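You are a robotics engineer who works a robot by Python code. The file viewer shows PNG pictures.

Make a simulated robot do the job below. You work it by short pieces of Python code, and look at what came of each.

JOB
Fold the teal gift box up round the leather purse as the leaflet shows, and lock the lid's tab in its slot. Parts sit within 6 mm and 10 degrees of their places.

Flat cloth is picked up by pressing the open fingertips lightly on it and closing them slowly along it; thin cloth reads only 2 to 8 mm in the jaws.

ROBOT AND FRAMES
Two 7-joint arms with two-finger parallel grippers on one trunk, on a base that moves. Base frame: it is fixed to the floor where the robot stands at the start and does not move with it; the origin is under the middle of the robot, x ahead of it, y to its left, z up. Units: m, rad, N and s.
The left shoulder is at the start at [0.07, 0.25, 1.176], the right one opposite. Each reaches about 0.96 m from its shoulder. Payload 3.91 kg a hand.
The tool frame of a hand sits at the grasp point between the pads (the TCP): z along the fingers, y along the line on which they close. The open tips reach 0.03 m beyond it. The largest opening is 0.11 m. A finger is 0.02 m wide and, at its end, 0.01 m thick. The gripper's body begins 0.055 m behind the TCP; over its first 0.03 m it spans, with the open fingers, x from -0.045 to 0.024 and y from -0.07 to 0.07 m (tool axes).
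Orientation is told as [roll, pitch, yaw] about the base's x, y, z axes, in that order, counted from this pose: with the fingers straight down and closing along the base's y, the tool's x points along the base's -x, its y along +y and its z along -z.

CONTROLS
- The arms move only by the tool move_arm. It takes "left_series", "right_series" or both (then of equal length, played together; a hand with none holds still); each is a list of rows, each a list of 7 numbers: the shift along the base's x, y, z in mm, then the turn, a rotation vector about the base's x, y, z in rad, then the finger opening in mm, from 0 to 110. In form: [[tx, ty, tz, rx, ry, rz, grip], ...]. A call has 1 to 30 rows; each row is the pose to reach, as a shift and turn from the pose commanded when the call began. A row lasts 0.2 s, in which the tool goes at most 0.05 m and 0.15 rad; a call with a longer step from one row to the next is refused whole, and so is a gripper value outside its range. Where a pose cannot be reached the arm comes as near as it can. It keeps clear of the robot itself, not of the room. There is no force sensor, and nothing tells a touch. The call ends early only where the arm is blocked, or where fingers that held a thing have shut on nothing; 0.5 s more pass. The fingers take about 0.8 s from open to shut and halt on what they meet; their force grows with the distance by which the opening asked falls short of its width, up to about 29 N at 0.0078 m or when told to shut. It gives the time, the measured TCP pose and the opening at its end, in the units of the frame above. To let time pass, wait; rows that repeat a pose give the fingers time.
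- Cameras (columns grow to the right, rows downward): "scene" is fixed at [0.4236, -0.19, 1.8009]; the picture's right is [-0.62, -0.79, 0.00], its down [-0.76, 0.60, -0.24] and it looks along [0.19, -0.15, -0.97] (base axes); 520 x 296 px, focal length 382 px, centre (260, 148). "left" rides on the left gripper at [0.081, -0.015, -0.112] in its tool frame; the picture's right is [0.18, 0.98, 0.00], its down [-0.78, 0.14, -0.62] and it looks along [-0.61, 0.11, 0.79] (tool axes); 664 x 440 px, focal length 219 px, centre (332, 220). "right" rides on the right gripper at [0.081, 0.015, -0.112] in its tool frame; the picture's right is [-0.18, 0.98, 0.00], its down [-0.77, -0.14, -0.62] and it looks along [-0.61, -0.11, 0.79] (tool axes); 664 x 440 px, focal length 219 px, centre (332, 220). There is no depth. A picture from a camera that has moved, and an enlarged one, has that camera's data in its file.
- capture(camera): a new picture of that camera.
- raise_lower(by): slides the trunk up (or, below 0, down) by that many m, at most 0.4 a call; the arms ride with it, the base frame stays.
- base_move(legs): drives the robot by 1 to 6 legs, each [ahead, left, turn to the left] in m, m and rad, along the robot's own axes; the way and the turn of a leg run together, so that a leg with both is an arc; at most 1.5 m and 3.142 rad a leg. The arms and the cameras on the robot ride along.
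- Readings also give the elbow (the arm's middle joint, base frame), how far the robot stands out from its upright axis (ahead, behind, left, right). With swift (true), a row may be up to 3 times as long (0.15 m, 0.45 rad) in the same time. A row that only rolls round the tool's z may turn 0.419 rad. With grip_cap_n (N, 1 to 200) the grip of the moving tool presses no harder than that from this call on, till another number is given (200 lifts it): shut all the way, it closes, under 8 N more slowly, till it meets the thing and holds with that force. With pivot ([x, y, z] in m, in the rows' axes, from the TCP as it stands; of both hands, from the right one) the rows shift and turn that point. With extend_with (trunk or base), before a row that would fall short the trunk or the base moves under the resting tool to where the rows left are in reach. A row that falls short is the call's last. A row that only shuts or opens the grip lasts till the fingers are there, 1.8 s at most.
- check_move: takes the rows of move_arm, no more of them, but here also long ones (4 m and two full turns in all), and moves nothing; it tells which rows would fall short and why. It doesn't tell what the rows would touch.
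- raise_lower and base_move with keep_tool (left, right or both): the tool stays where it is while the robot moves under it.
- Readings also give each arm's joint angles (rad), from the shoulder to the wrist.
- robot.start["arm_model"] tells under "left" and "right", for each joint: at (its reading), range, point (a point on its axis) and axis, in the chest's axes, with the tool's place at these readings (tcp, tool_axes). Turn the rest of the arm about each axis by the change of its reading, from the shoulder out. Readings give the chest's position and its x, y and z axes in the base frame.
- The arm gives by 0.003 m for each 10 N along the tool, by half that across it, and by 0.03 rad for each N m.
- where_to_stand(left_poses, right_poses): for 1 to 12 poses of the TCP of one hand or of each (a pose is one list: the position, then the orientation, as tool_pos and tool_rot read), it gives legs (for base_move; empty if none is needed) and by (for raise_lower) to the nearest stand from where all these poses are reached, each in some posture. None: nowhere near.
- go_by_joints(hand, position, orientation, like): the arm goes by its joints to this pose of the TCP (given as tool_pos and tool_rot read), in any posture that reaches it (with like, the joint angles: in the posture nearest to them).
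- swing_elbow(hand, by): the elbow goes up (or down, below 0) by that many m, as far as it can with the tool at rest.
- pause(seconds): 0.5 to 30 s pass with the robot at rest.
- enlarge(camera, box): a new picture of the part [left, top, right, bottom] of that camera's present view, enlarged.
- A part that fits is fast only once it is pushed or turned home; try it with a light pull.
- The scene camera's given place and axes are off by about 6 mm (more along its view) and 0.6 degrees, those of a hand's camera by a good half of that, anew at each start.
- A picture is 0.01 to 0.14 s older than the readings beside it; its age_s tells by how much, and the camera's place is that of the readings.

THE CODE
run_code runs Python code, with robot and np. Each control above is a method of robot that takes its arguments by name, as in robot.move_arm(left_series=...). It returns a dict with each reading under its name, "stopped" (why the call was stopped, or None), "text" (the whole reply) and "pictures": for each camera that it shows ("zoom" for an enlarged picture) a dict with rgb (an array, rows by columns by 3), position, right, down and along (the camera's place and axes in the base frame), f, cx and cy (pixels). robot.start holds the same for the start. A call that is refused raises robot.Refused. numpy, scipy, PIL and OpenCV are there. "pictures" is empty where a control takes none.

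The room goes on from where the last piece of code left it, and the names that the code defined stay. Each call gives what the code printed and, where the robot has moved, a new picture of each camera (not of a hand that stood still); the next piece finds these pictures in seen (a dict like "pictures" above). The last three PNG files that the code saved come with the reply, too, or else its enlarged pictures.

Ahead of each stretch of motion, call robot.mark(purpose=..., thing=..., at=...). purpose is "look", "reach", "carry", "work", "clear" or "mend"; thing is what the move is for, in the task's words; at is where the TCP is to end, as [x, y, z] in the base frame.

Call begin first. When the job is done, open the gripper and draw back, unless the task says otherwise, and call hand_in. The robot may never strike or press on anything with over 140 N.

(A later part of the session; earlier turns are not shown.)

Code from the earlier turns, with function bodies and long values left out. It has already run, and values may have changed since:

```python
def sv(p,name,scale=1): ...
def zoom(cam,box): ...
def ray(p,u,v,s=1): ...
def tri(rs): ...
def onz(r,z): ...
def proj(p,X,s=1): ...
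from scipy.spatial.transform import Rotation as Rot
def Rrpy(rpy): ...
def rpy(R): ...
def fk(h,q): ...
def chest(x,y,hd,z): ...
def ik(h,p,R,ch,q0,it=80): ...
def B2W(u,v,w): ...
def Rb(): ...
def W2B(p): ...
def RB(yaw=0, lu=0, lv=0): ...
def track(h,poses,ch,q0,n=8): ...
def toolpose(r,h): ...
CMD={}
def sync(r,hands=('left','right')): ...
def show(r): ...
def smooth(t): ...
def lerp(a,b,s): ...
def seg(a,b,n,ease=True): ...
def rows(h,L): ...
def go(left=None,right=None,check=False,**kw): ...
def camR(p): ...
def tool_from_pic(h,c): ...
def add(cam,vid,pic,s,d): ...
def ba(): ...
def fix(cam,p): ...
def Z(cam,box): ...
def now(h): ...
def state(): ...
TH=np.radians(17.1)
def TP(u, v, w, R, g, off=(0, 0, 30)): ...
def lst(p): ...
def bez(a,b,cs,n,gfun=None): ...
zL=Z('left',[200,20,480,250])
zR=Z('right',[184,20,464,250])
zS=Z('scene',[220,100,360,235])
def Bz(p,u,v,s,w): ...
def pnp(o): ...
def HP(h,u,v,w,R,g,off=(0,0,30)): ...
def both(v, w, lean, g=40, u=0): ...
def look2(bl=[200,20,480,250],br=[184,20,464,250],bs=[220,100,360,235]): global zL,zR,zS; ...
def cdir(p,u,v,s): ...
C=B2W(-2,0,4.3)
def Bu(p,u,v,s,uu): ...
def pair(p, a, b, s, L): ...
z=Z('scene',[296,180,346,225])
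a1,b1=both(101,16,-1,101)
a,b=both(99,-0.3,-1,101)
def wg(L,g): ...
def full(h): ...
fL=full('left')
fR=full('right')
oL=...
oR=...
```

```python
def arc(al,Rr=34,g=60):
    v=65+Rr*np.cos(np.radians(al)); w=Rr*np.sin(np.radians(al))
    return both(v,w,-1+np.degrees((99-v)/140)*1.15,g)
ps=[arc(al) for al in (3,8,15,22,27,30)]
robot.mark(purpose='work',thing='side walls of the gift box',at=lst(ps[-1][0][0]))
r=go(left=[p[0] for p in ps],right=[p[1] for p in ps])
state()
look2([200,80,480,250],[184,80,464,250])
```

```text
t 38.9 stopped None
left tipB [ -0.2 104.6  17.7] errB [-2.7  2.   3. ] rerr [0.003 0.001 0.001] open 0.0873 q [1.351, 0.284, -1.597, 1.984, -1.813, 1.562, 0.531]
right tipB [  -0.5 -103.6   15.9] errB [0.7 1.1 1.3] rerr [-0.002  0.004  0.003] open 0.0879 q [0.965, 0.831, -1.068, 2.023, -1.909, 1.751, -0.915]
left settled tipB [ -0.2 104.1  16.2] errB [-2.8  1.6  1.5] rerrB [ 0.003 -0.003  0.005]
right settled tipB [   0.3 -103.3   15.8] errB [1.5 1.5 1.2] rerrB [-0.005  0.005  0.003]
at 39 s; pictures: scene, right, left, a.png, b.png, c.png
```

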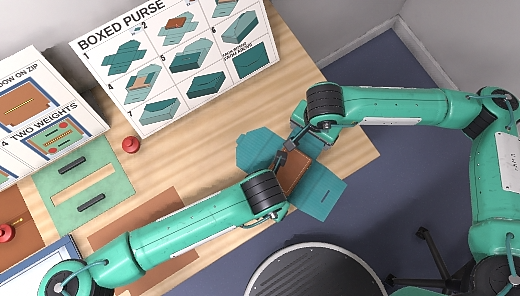

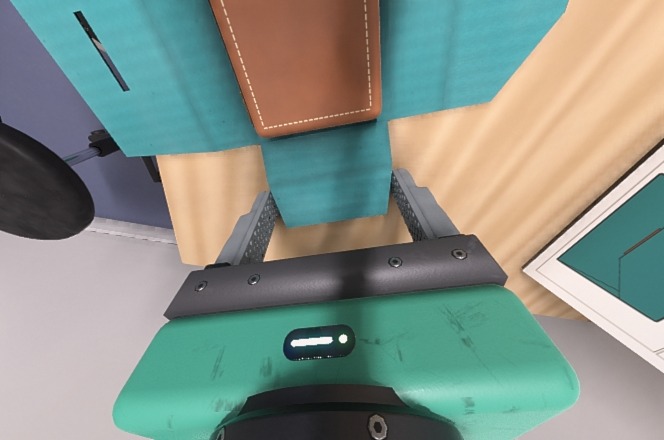

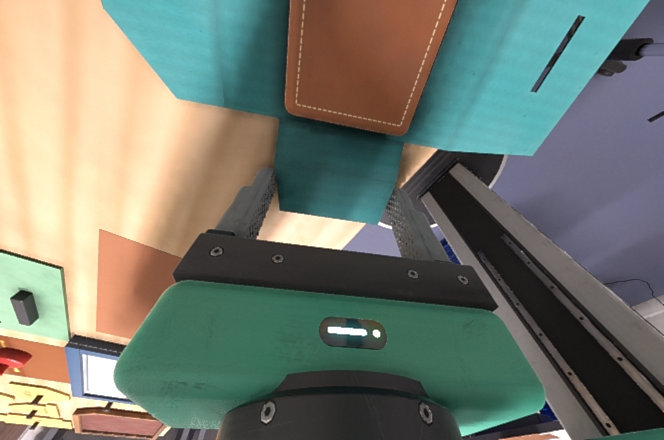

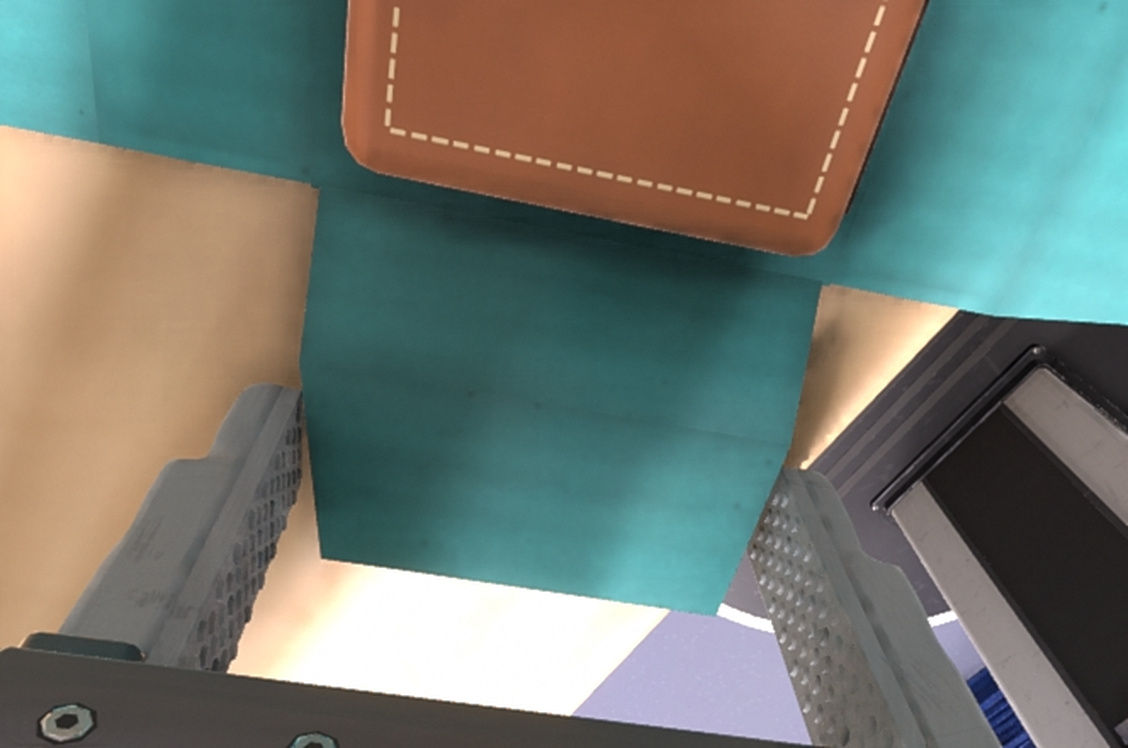

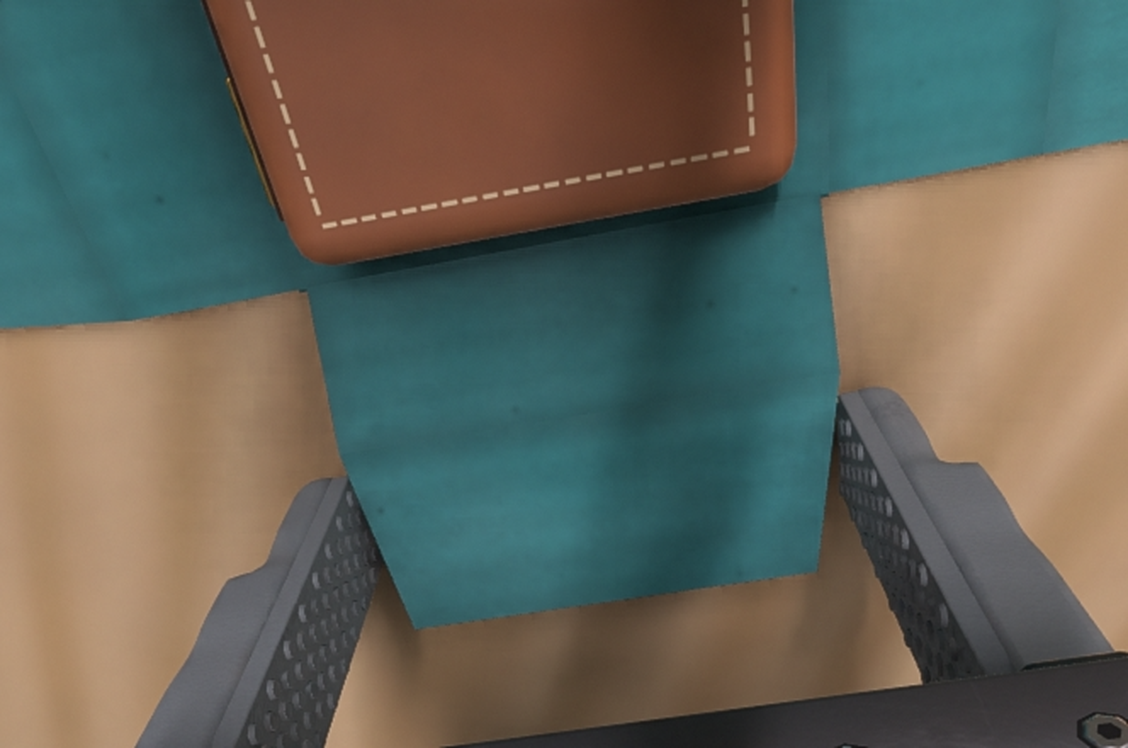

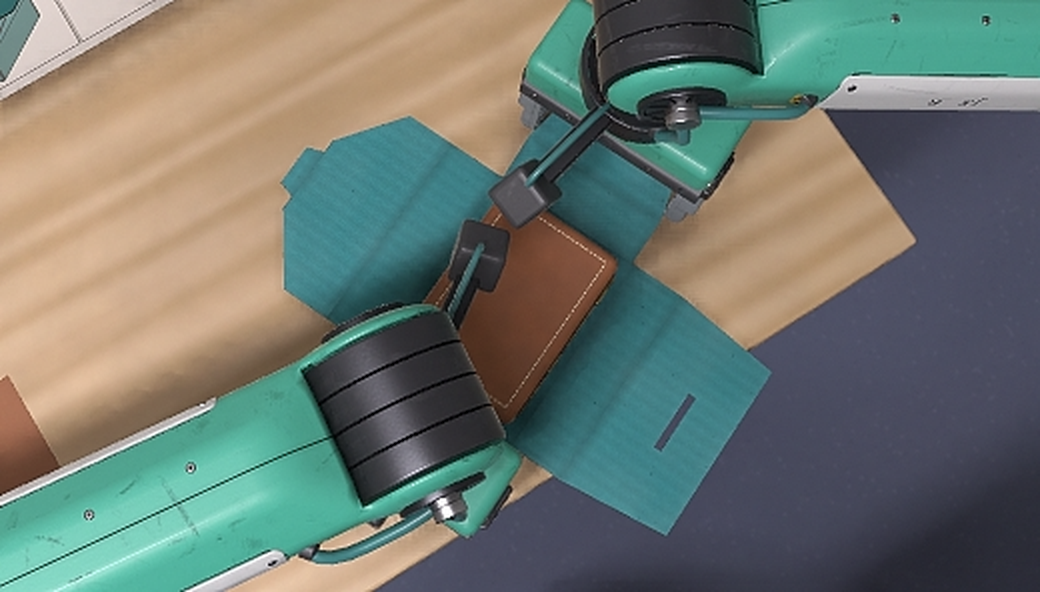

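```python
def prof(p,s,prs):
    pts=[np.mean(pair(p,a,b,s,L),0) for a,b,L in prs]; print([x.round(1) for x in pts],[ (round(float(np.degrees(np.arctan2(q[2]-p_[2],abs(q[1])-abs(p_[1])))),1),round(float(np.linalg.norm(q-p_)),1)) for p_,q in zip(pts,pts[1:])])
prof(zL,1.7,[((318,188),(821,285),91.2),((300,360),(790,448),91.2),((321,558),(716,615),75.2)])
prof(zR,1.7,[((307,291),(822,196),91.2),((338,455),(840,370),91.2),((415,630),(817,571),75.2)])
ps=[arc(al) for al in (35,43,52,61,70,77,80)]
robot.mark(purpose='work',thing='side walls of the gift box',at=lst(ps[-1][0][0]))
r=go(left=[p[0] for p in ps],right=[p[1] for p in ps])
state()
look2([200,80,480,250],[184,80,464,250])
```

```text
[array([ 0.2, 64. ,  1.6]), array([-0.2, 90. , 15.4]), array([  0.1, 119.7,  31.6])] [(28.0, 29.4), (28.6, 33.8)]
[array([  0.4, -63.4,   2.4]), array([  0.1, -89.1,  15.9]), array([   0. , -119.6,   31.6])] [(27.7, 29.1), (27.2, 34.3)]
t 41.1 stopped stopped in row 7 (left hand): the held thing left the tool; the commanded pose is now the measured one
left tipB [-1.3 79.7 31.4] errB [-3.9  1.   2.1] rerr [ 0.004 -0.001  0.003] open 0.0709 q [1.328, 0.323, -1.552, 2.037, -1.916, 1.443, 0.539]
right tipB [ -0.6 -79.   31.5] errB [0.5 2.  2.3] rerr [-0.004  0.002  0.005] open 0.0881 q [0.934, 0.843, -0.988, 2.011, -1.747, 1.681, -0.941]
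time_s: 41.1
left_tool_pos: [0.4953, -0.2709, 0.9107]
left_tool_rot: [-0.002, 0.21, 1.872]
left_opening: 0.0709
left_joint angles: [1.328, 0.323, -1.552, 2.037, -1.916, 1.443, 0.539]
left_elbow: [0.5501, 0.1345, 1.0808]
right_tool_pos: [0.5463, -0.4344, 0.9108]
right_tool_rot: [0.004, 0.21, -1.266]
right_opening: 0.0881
right_joint angles: [0.934, 0.843, -0.988, 2.011, -1.747, 1.681, -0.941]
right_elbow: [0.3176, -0.7407, 1.0207]
left joints allow a turn about the tool's z of: [3.665, -2.793]
right joints allow a turn about the tool's z of: [4.014, -1.92]
trunk travel left (down, up): [-0.612, 0.328]
robot x, y, heading: [0.0693, -0.1795, -0.1]
stands out: [0.57, 0.29, 0.417, 0.622]
chest position: [0.0755, -0.181, 1.1776]
chest axes: [[0.995, -0.0997, -0.0036], [0.0997, 0.995, 0.001], [0.0035, -0.0014, 1.0]]
stopped in row 7 (left hand): the held thing left the tool; the commanded pose is now the measured one
left settled tipB [-0.1 79.5 31.2] errB [-2.7  0.6  2. ] rerrB [ 0.007 -0.003  0.002]
right settled tipB [ -0.4 -79.   32.1] errB [0.7 2.  2.9] rerrB [-0.005  0.004  0.003]
at 41 s; pictures: scene, right, left, a.png, b.png, c.png
```

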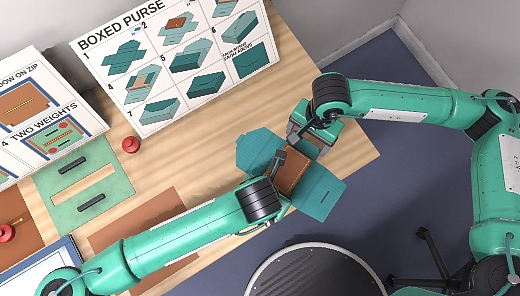

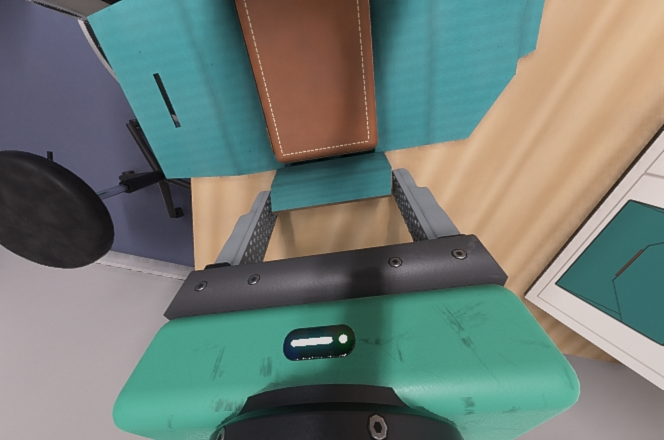

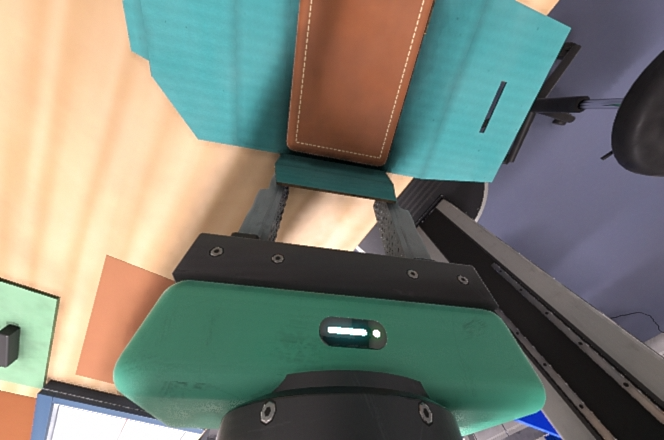

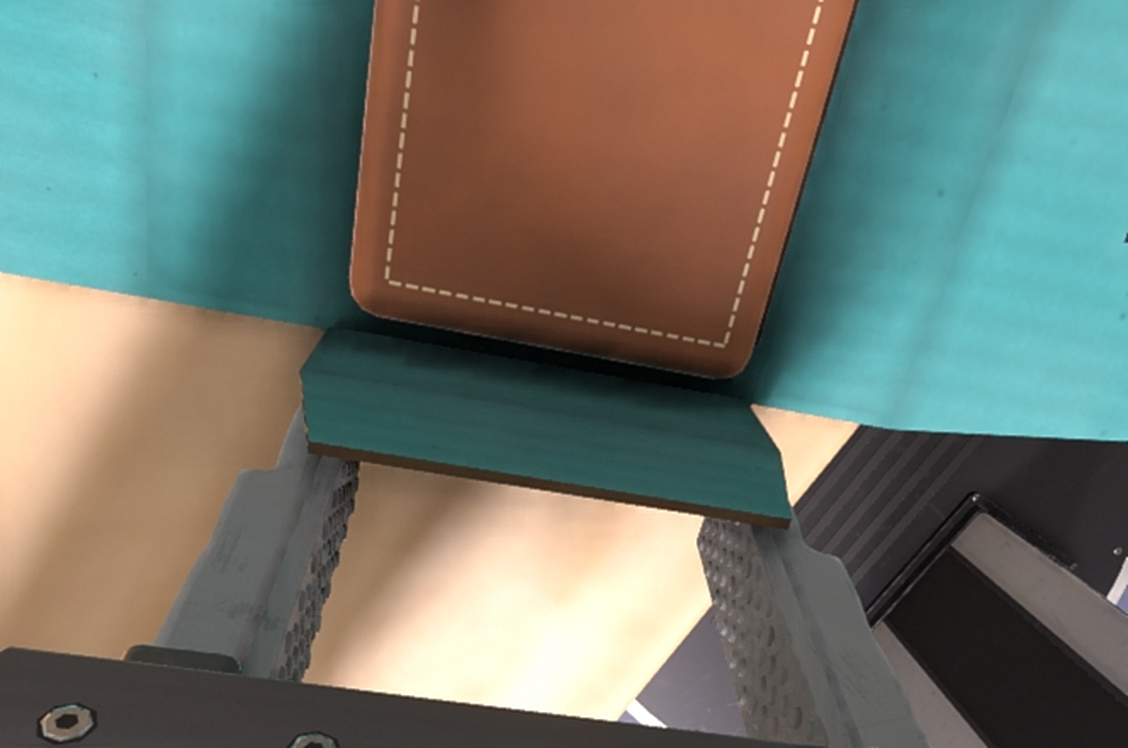

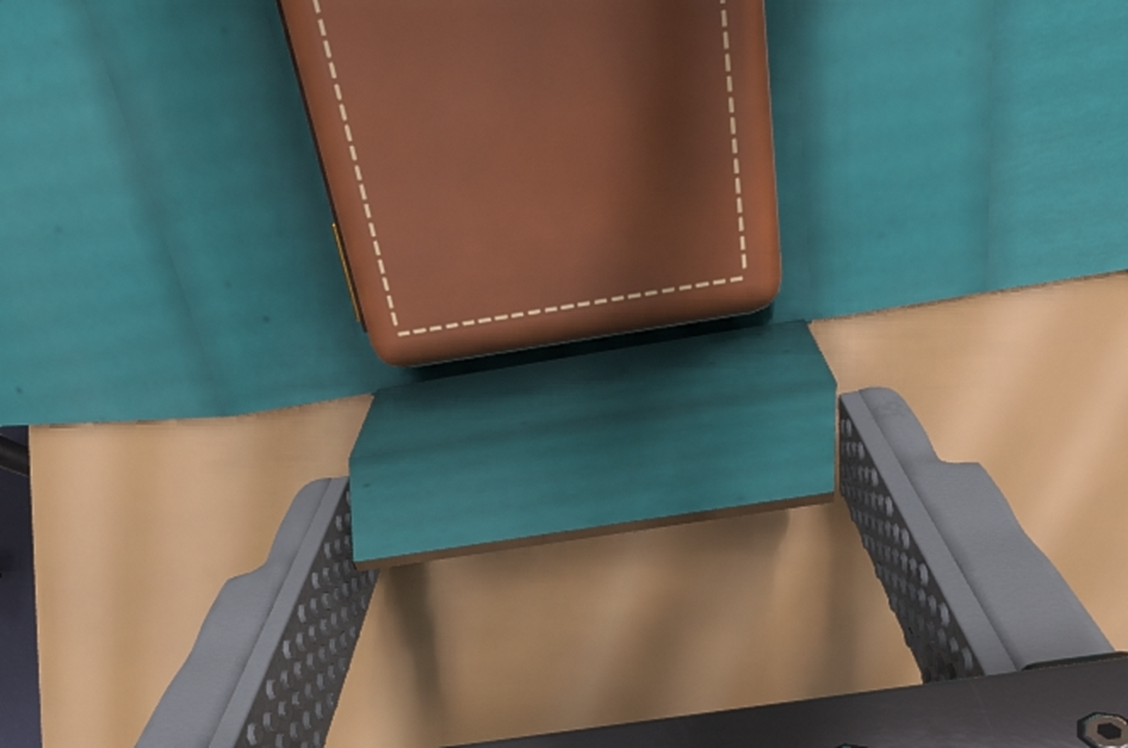

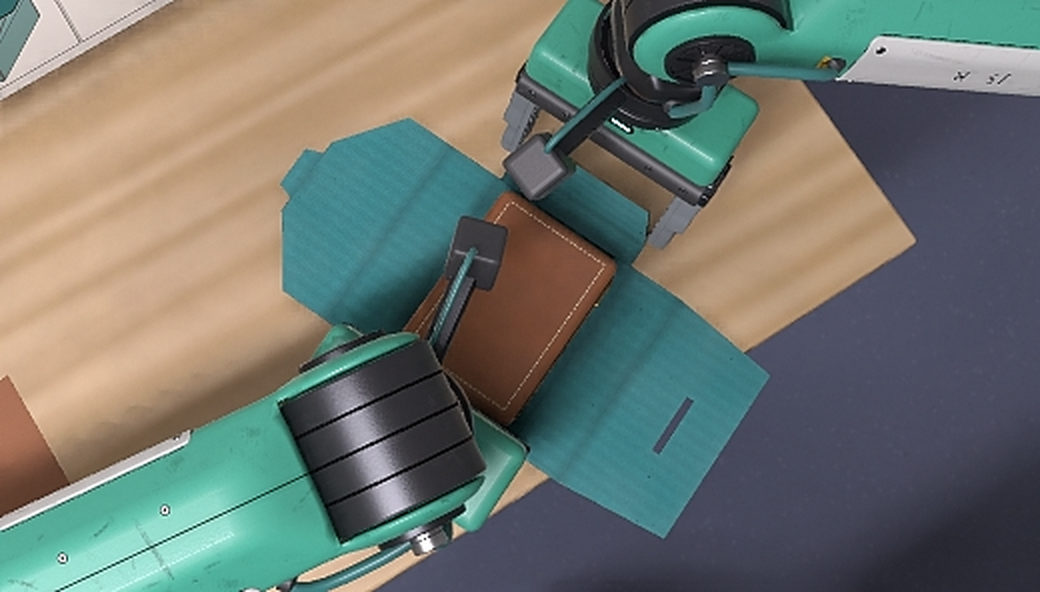

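```python
prof(zL,1.7,[((324,329),(751,403),91.2),((301,372),(780,451),91.2),((309,442),(789,519),75.2)])
prof(zR,1.7,[((374,393),(807,321),91.2),((350,461),(837,383),91.2),((356,561),(833,492),75.2)])
a,b=both(74,25,12,50); a0,b0=both(90,25,12,98)
CMD['left'][2]=60
robot.mark(purpose='reach',thing='side walls of the gift box',at=lst(b0[0]))
r=go(right=wg([CMD['right']]+seg(CMD['right'],b0,4),98))
state()
look2([200,80,480,250],[184,80,464,250],None)
```

```text
[array([ 0.6, 64.6,  5.4]), array([ 0.3, 68. , 29.6]), array([ 0.4, 69.8, 63.5])] [(82.1, 24.4), (86.9, 34.0)]
[array([ -0.4, -60.9,   4.5]), array([ -0.4, -68. ,  30.4]), array([ -0.5, -76.2,  62.7])] [(74.7, 26.9), (75.8, 33.3)]
t 43.7 stopped None
left tipB [-1.2 79.9 31.5] errB [-3.9  1.1  2.2] rerr [ 0.005 -0.006  0.002] open 0.0589 q [1.328, 0.323, -1.553, 2.04, -1.92, 1.443, 0.541]
right tipB [ -1.  -97.7  24.2] errB [0.1 2.2 3.4] rerr [0.002 0.004 0.006] open 0.0979 q [0.92, 0.869, -0.984, 1.983, -1.747, 1.662, -0.993]
left settled tipB [ 0.7 80.1 30.7] errB [-2.   1.3  1.4] rerrB [ 0.003 -0.006  0.002]
right settled tipB [  0.3 -96.7  23.7] errB [1.4 3.4 3. ] rerrB [-0.002  0.005  0.003]
at 44 s; pictures: scene, right, left, a.png, b.png
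```

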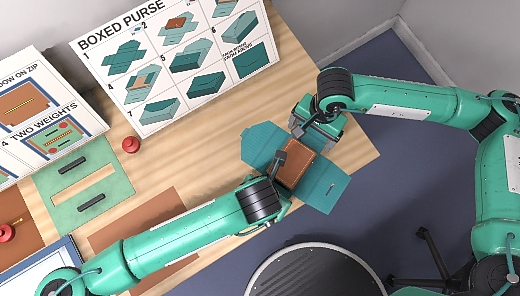

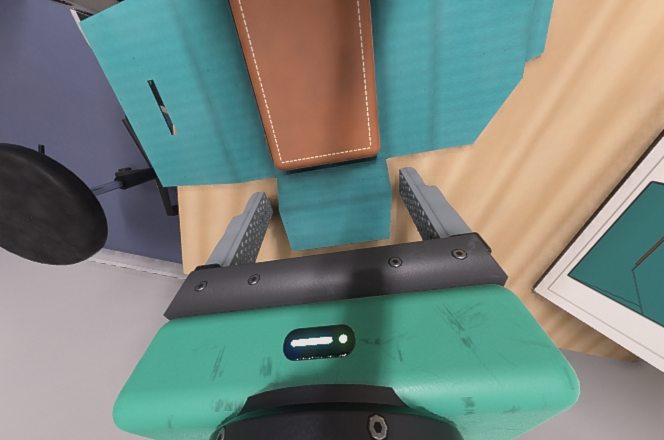

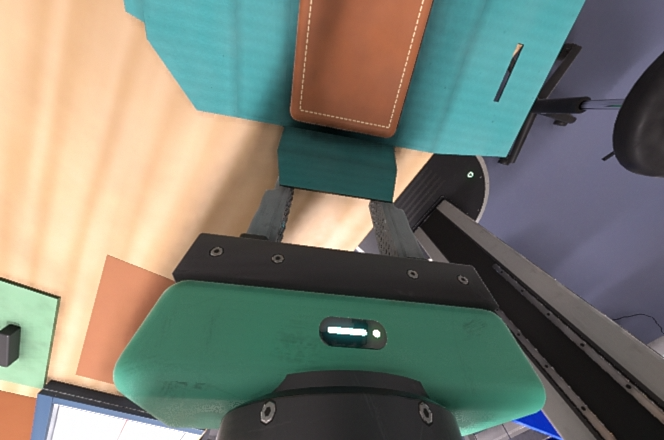

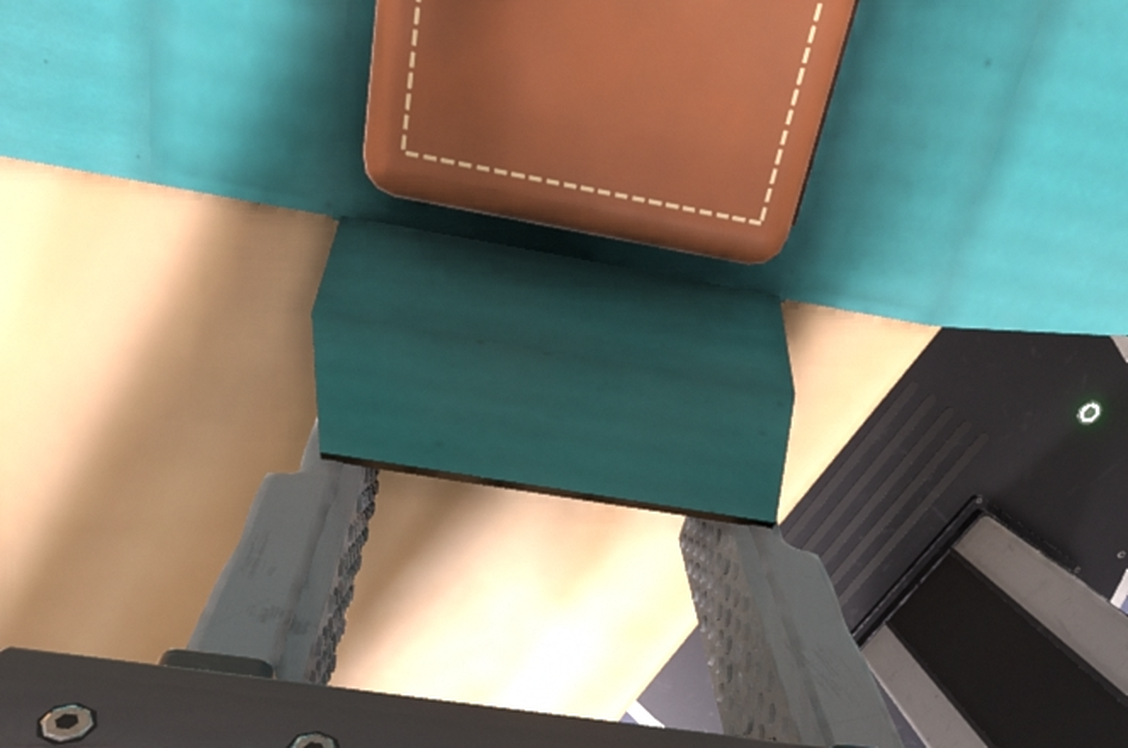

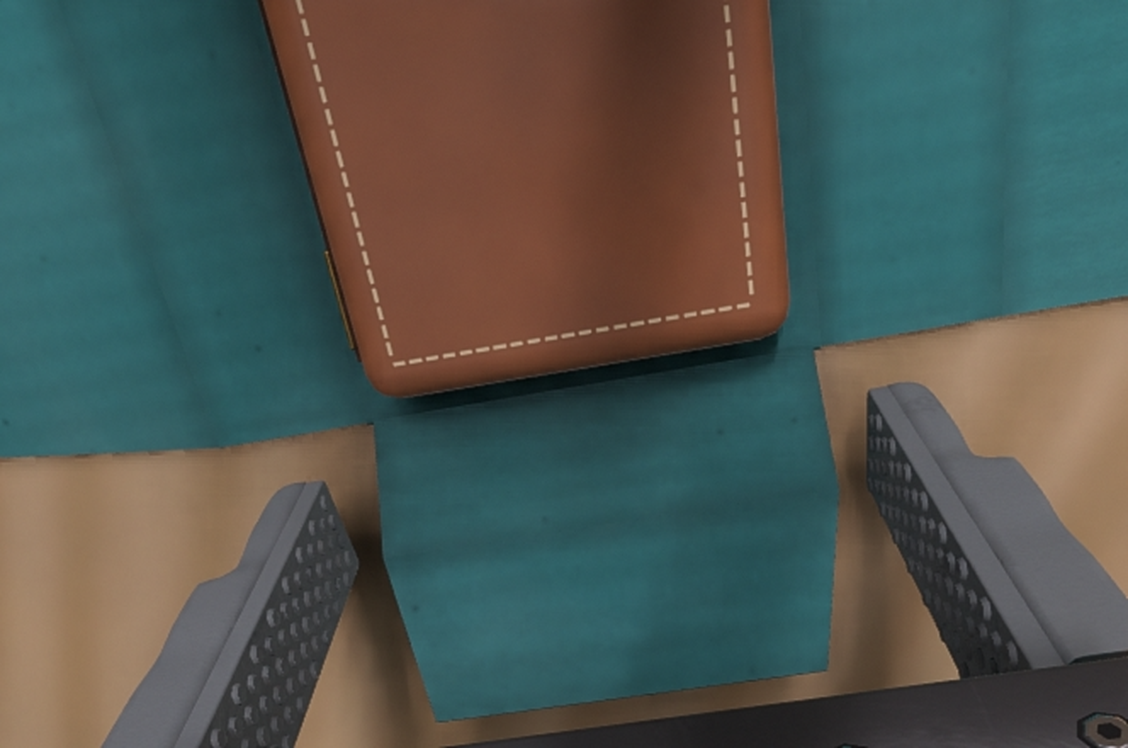

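```python
prof(zL,1.7,[((339,217),(781,298),91.2),((312,316),(795,395),91.2),((320,452),(776,522),75.2)])
prof(zR,1.7,[((373,423),(815,350),91.2),((383,556),(839,487),91.2),((438,722),(828,669),75.2)])
print(pair(zL,(339,217),(781,298),1.7,91.2),pair(zR,(373,423),(815,350),1.7,91.2))
print([Bz(zL,*a,1.7,1.7) for a in [(339,217),(781,298)]],[Bz(zR,*a,1.7,1.7) for a in [(373,423),(815,350)]])
print(pair(zL,(403,153),(762,223),1.7,65.3),pair(zR,(392,365),(752,304),1.7,65.3))
```

```text
[array([ 0.6, 43.4,  2. ]), array([ 0.4, 58.5, 25.8]), array([ 0.5, 73.8, 56.3])] [(57.6, 28.2), (63.4, 34.1)]
[array([  0.3, -83.4,   2.6]), array([   0.1, -106.6,   19.2]), array([   0.2, -134.7,   39. ])] [(35.6, 28.5), (35.1, 34.4)]
(array([46.2, 43.4,  2. ]), array([-45. ,  43.4,   2. ])) (array([-45.3, -83.2,   2.6]), array([ 45.9, -83.6,   2.6]))
[array([46.3, 43.4,  1.7]), array([-45.1,  43.5,   1.7])] [array([-45.6, -83.3,   1.7]), array([ 46. , -83.7,   1.7])]
(array([33.3, 29.9, 19.8]), array([-32. ,  30. ,  19.8])) (array([-32.9, -69.6,  20.8]), array([ 32.4, -70. ,  20.8]))
at 44 s; pictures: none, as the robot has not moved
```

```python
C=B2W(0.3,-20,0)
OFF={'left':np.array([2.5,-1.5,-2.0]),'right':np.array([-1.,-2.0,-2.3])}
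def side(h,v,w,lean,g=44,u=0,off=(10,0,30)):
    s=1 if h=='left' else -1
    return HP(h,u,s*v,w,RB(s*90,0 if s>0 else -0.4,s*lean),g,off)
def wallpt(al,s):
    a=np.radians(al); return 63.6+s*np.cos(a)+0.85*np.sin(a),0.85+s*np.sin(a)-0.85*np.cos(a)
a=side('left',82,16,40); b=side('right',106,20,40,98)
L=seg(CMD['left'],a,7); Rr=seg(CMD['right'],b,7)+wg([b],44)
go(left=L+[side('left',50,24,40),side('left',15,36,45)],right=Rr+[side('right',15,36,45)],check=True)
robot.mark(purpose='reach',thing='side walls of the gift box',at=lst(b[0]))
r=go(left=L,right=Rr,grip_cap_n=12)
state()
look2([200,20,480,250],[184,20,464,250])
```

```text
every row is in reach
t 46.8 stopped None
left tipB [-0.6 89.5 11.1] errB [-3.1  1.2  3.6] rerr [0.006 0.001 0.001] open 0.0439 q [1.094, 0.538, -1.531, 2.189, -2.363, 1.021, 0.543]
right tipB [   1.4 -114.3   13.6] errB [2.6 1.4 2.3] rerr [-0.004  0.001  0.008] open 0.0765 q [0.761, 0.942, -0.824, 1.712, -1.321, 1.532, -1.384]
left settled tipB [ 1.  89.6  9.4] errB [-1.6  1.3  1.9] rerrB [0.004 0.    0.004]
right settled tipB [   0.2 -114.4   12.9] errB [1.2 1.5 1.8] rerrB [-0.008 -0.002  0.008]
at 48 s; pictures: scene, right, left, a.png, b.png, c.png
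```

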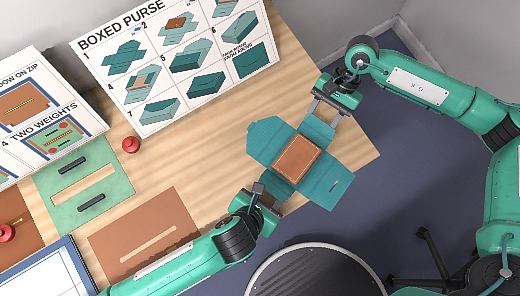

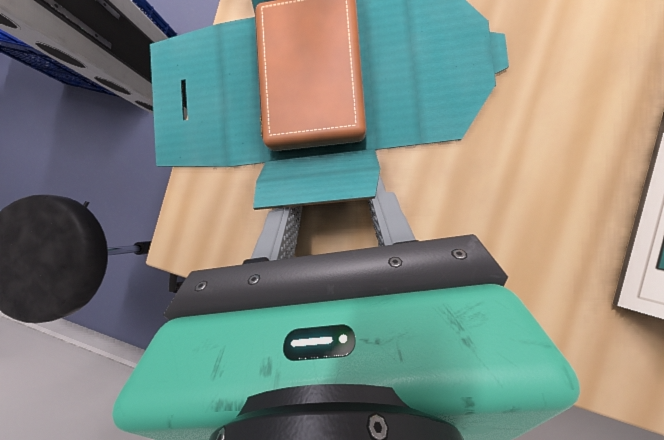

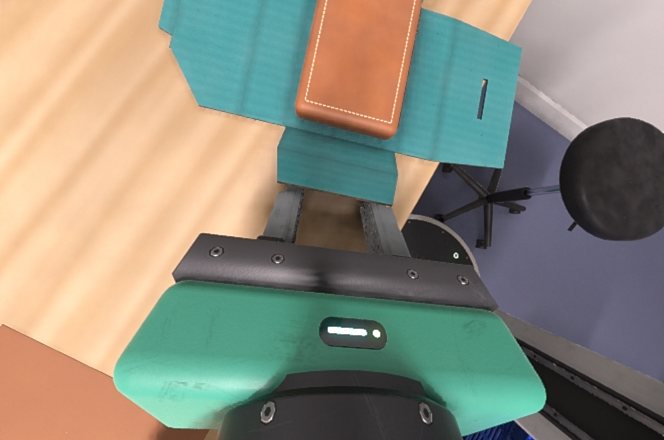

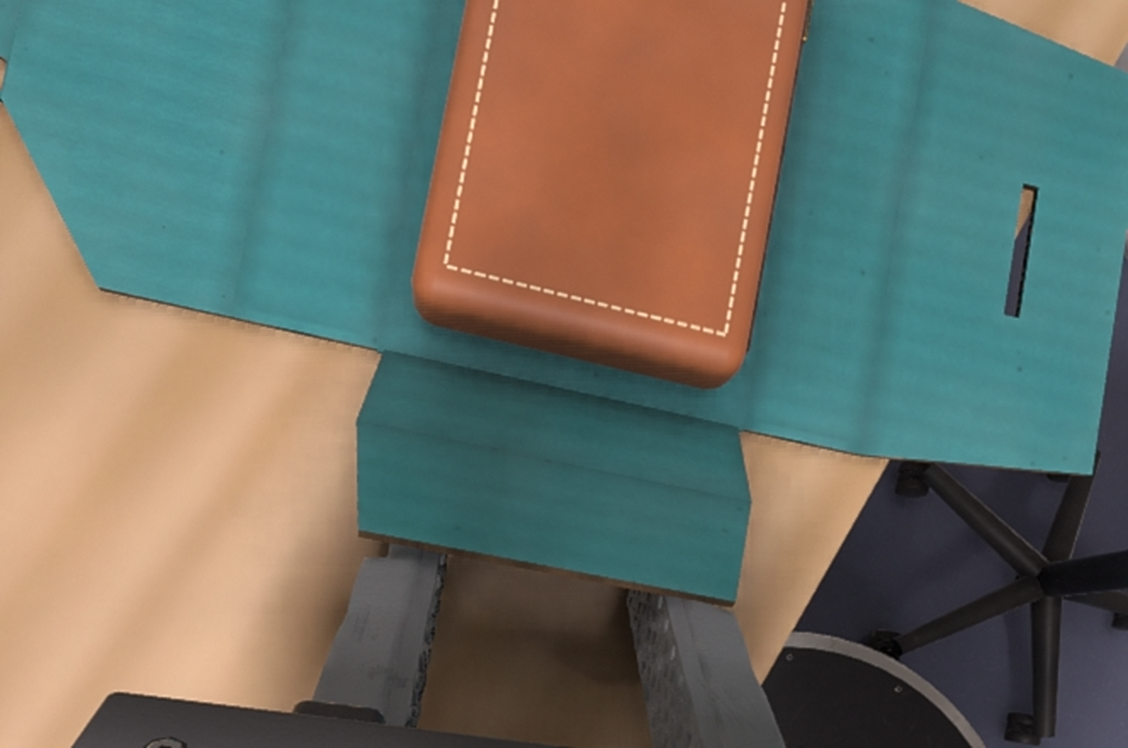

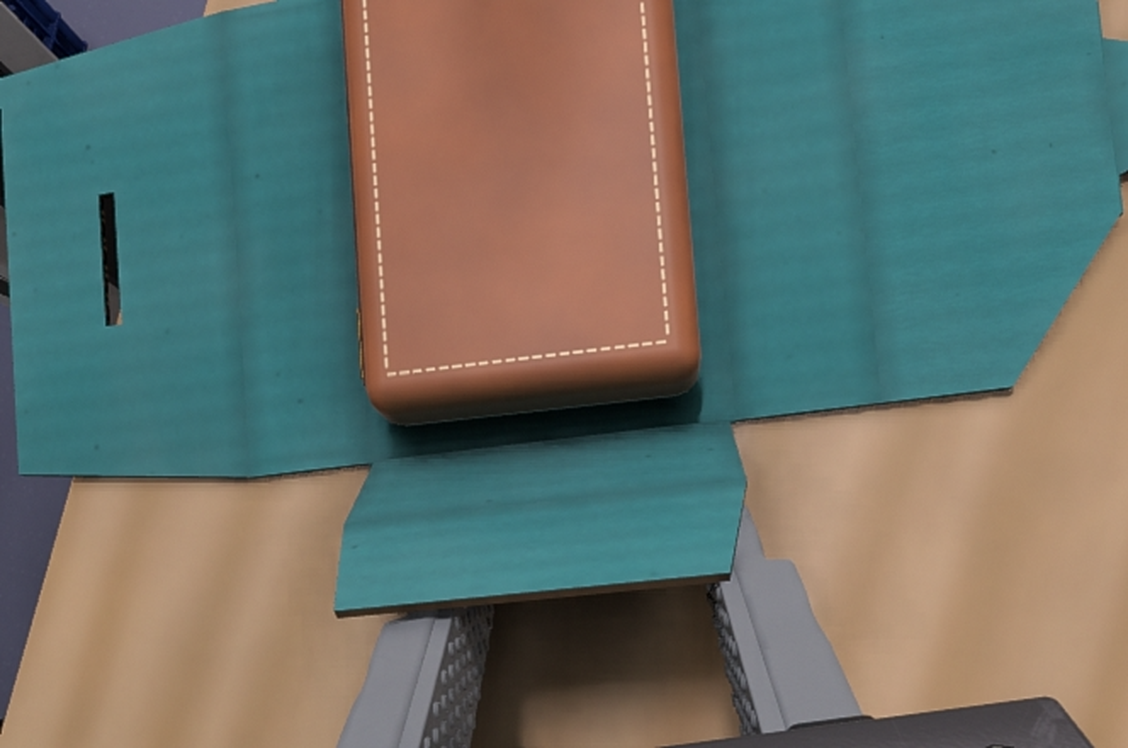

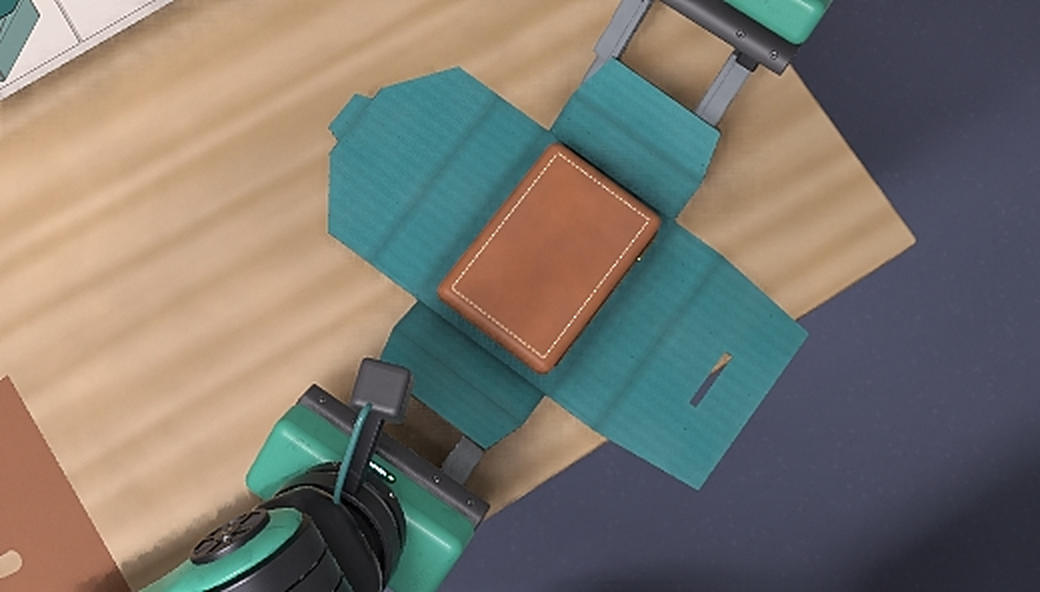

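```python
MM={'lidL':(111,63.6),'lidR':(111,-63.6),'frontL':(-144.6,55.8),'frontR':(-144.6,-55.8),'baseFR':(-45.6,-63.5),'baseFL':(-45.6,63.5),'baseBL':(45.6,63.5),'baseBR':(45.6,-63.5),'tabL':(150,13.1),'tabR':(150,-13.1)}
def fitbox(o,apply=False):
    A=np.array([MM[k] for p,s,k,a in o]); Bq=np.array([W2B(onz(ray(p,*a,s),C[2]+0.0017))[:2] for p,s,k,a in o])
    a0=A-A.mean(0); b0=Bq-Bq.mean(0); th=np.arctan2(np.sum(a0[:,0]*b0[:,1]-a0[:,1]*b0[:,0]),np.sum(a0*b0))
    R2=np.array([[np.cos(th),-np.sin(th)],[np.sin(th),np.cos(th)]]); t=Bq.mean(0)-R2@A.mean(0)
    print('shift',t.round(1),'turn',np.degrees(th).round(2),'res',(Bq-(A@R2.T+t)).round(1).tolist())
    return t,th
def setbox(t,th):
    global C,TH
    C=B2W(t[0],t[1],0); TH=TH+th
f1=fitbox([(zL,1.7,'lidL',(99,287)),(zL,1.7,'baseBL',(382,350)),(zL,1.7,'baseFL',(739,429)),(zL,1.7,'frontL',(1092,473))])
f2=fitbox([(zR,1.7,'lidR',(1014,387)),(zR,1.7,'baseBR',(731,421)),(zR,1.7,'baseFR',(371,462)),(zR,1.7,'frontR',(19,473))])
f3=fitbox([(zS,2,'lidR',(458,66)),(zS,2,'lidL',(328,231)),(zS,2,'frontL',(698,490)),(zS,2,'frontR',(808,334))])
setbox((f1[0]+f2[0])/2,(f1[1]+f2[1])/2)
prof(zL,1.7,[((382,350),(739,429),91.2),((357,421),(750,501),91.2),((358,531),(735,601),75.2)])
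prof(zR,1.7,[((371,462),(731,421),91.2),((343,526),(746,480),91.2),((335,611),(731,573),75.2)])
print(pair(zL,(445,266),(726,334),1.7,65.3),pair(zR,(387,374),(669,341),1.7,65.3)); state()
```

```text
shift [ -1.7 -16.8] turn -1.89 res [[0.7, -0.4], [0.2, 0.2], [-0.0, 0.6], [-0.9, -0.4]]
shift [ -6.9 -17. ] turn -2.94 res [[2.2, 0.1], [0.8, -0.3], [-0.9, -0.2], [-2.1, 0.4]]
shift [ -2.2 -16.3] turn -2.61 res [[0.8, -0.1], [0.4, -0.1], [-0.8, -0.1], [-0.4, 0.3]]
[array([ 2.1, 64.3,  2.2]), array([ 1.8, 87. , 17.3]), array([  1.5, 114.2,  38.9])] [(33.6, 27.3), (38.4, 34.8)]
[array([ -2.8, -65. ,   4.9]), array([ -3.2, -85.2,  23.4]), array([  -2.9, -108. ,   48.2])] [(42.6, 27.3), (47.3, 33.8)]
(array([34.7, 50.3, 19.8]), array([-30.6,  50.4,  19.8])) (array([-36.3, -50.3,  21.4]), array([ 28.9, -51.5,  21.4]))
left settled tipB [  0.8 106.5   9.3] errB [-1.7  1.2  1.8] rerrB [0.005 0.    0.004]
right settled tipB [  6.5 -97.1  14.5] errB [-0.8  1.5  3.3] rerrB [-0.003  0.001  0.01 ]
at 48 s; pictures: none, as the robot has not moved
```

```python
OFF={'left':np.array([3.5,-1.2,-1.8]),'right':np.array([-2.,-1.8,-1.6])}
L=[side('left',v,w,40) for v,w in [(94,17),(87,17),(80,17),(75,17),(73,17),(72.5,17),(72,17),(72,17),(72,17)]]
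Rr=[side('right',*wallpt(al,s),40,u=8) for al,s in [(47,30),(53,29),(62,28),(73,27),(85,27),(97,27),(108,27),(115,27),(118,27)]]
robot.mark(purpose='work',thing='side walls of the gift box',at=lst(Rr[-1][0]))
r=go(left=L,right=Rr)
state()
look2([200,20,480,250],[184,20,464,250])
```

```text
t 48.5 stopped stopped in row 1 (right hand): the held thing left the tool; the commanded pose is now the measured one
left tipB [ -0.8 106.3  11. ] errB [-5.1 27.7  2.3] rerr [0.006 0.001 0.044] open 0.0439 q [1.094, 0.536, -1.531, 2.189, -2.365, 1.023, 0.543]
right tipB [  9.7 -96.5  14.1] errB [  4.6 -35.4  -3. ] rerr [0.002 0.001 0.049] open 0.0436 q [0.759, 0.944, -0.822, 1.712, -1.319, 1.531, -1.384]
time_s: 48.5
left_tool_pos: [0.4955, -0.2682, 0.8841]
left_tool_rot: [-0.001, 0.692, 1.87]
left_opening: 0.0439
left_joint angles: [1.094, 0.536, -1.531, 2.189, -2.365, 1.023, 0.543]
left_elbow: [0.4973, 0.2163, 1.0114]
right_tool_pos: [0.5684, -0.4985, 0.887]
right_tool_rot: [0.008, 0.7, -1.26]
right_opening: 0.0436
right_joint angles: [0.759, 0.944, -0.822, 1.712, -1.319, 1.531, -1.384]
right_elbow: [0.264, -0.7672, 1.006]
left joints allow a turn about the tool's z of: [4.712, -3.491]
right joints allow a turn about the tool's z of: [4.363, -1.571]
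trunk travel left (down, up): [-0.612, 0.328]
robot x, y, heading: [0.0693, -0.1795, -0.1]
stands out: [0.634, 0.29, 0.503, 0.652]
chest position: [0.0754, -0.1809, 1.1776]
chest axes: [[0.995, -0.0997, -0.0036], [0.0997, 0.995, 0.0009], [0.0035, -0.0012, 1.0]]
stopped in row 1 (right hand): the held thing left the tool; the commanded pose is now the measured one
left settled tipB [  0.9 106.5   9.3] errB [-3.5 27.9  0.6] rerrB [0.005 0.    0.046]
right settled tipB [  6.3 -96.6  14.2] errB [  1.3 -35.4  -2.8] rerrB [-0.002  0.002  0.052]
at 48 s; pictures: scene, right, a.png, b.png, c.png
```

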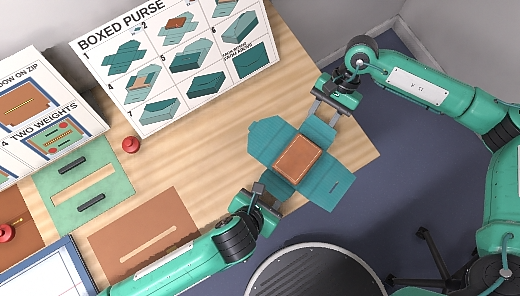

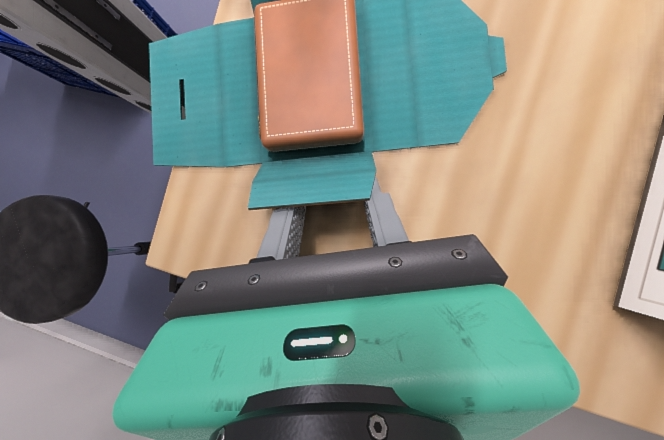

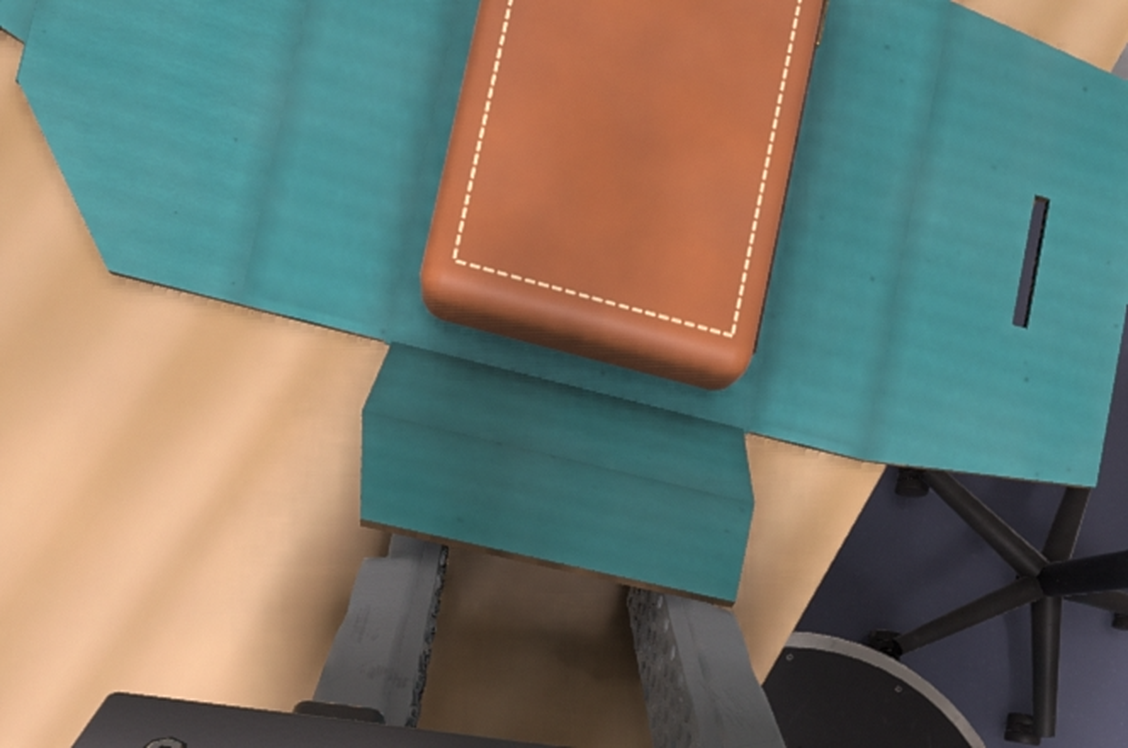

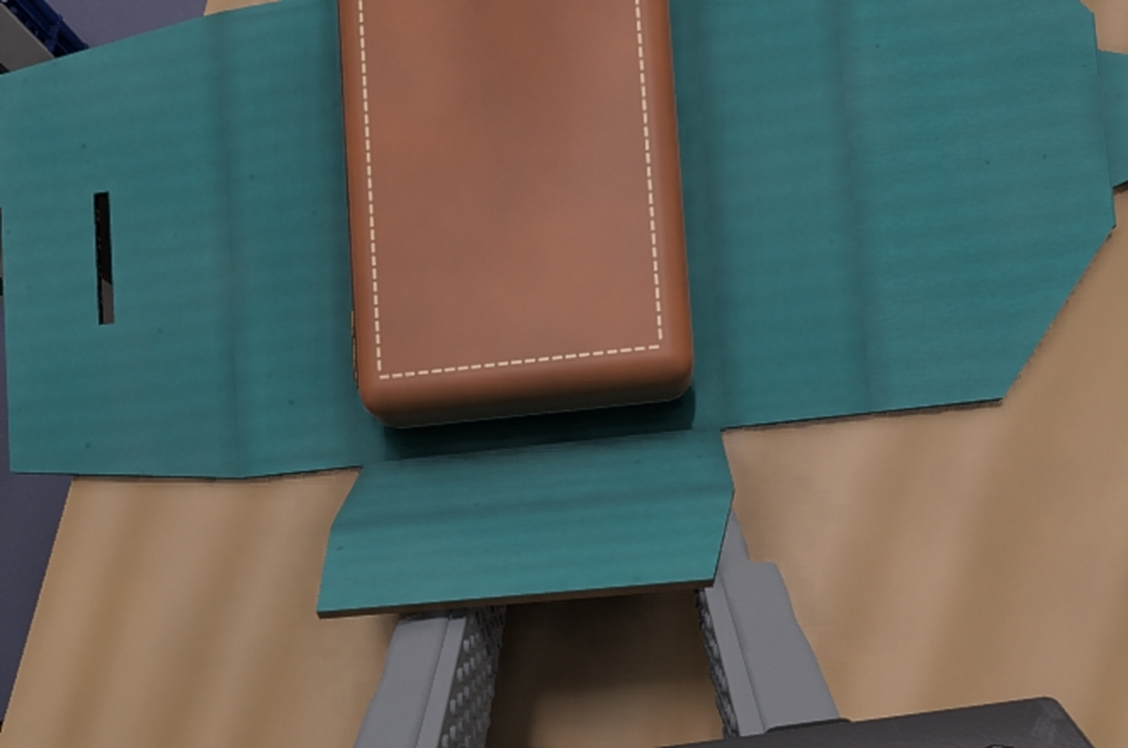

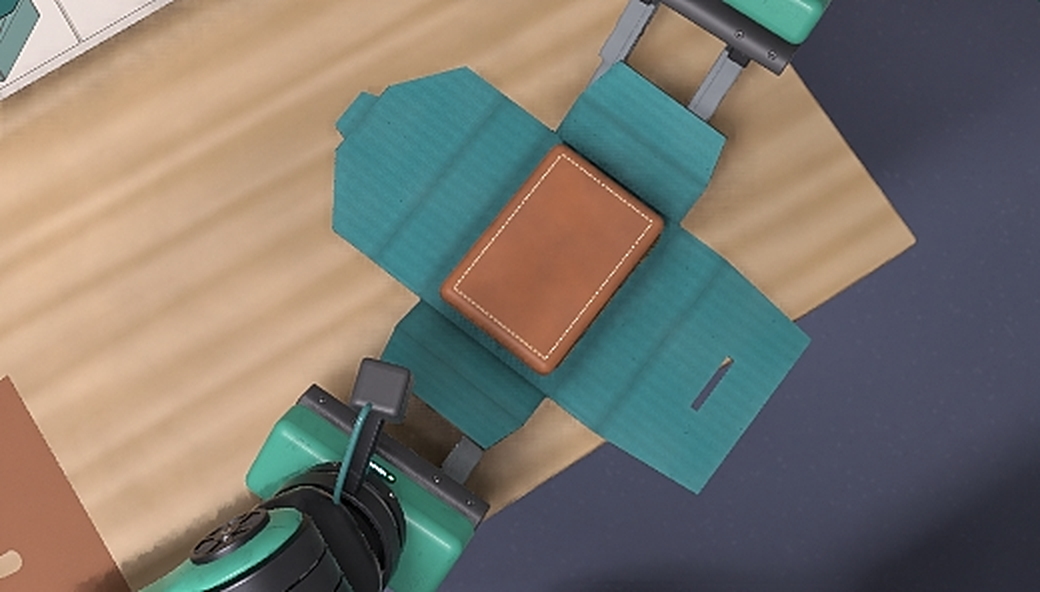

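```python
BIAS={'left':np.array([-1.9,1.3,1.8]),'right':np.array([0.,1.5,2.5])}
def resync(hs=('left','right')):
    for h in hs:
        p,R=now(h); CMD[h]=[p-Rb()@BIAS[h]/1000,Rot.from_rotvec([0,0,-0.004]).as_matrix()@R,CMD[h][2]]
resync()
setbox([-2.3,-0.6],np.radians(-0.5))
L=[side('left',v,w,40,u=1) for v,w in [(95,17),(87,17),(80,17),(75,17),(73,17),(72.5,17),(72,17),(72,17),(72,17)]]
Rr=[side('right',*wallpt(al,s),40,u=10) for al,s in [(47,30),(53,29),(62,28),(73,27),(85,27),(97,27),(108,27),(115,27),(118,27)]]
robot.mark(purpose='work',thing='side walls of the gift box',at=lst(Rr[-1][0]))
r=go(left=L,right=Rr)
state()
look2([200,20,480,250],[184,20,464,250])
```

```text
t 50.5 stopped None
left tipB [ 3.4 80.5 13.3] errB [-1.3  2.1  4.4] rerr [-0.001 -0.004  0.007] open 0.0439 q [1.115, 0.482, -1.525, 2.128, -2.314, 1.0, 0.483]
right tipB [ 11.1 -68.3  22.4] errB [ 3.1 -7.2  5.4] rerr [0.    0.002 0.001] open 0.0435 q [0.75, 0.941, -0.82, 1.798, -1.34, 1.475, -1.26]
left settled tipB [ 2.2 82.1 14.2] errB [-2.5  3.7  5.4] rerrB [-0.002 -0.002  0.007]
right settled tipB [  9.9 -67.1  22.8] errB [ 2.  -5.9  5.8] rerrB [-0.002  0.002  0.004]
at 51 s; pictures: scene, right, left, a.png, b.png, c.png
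```

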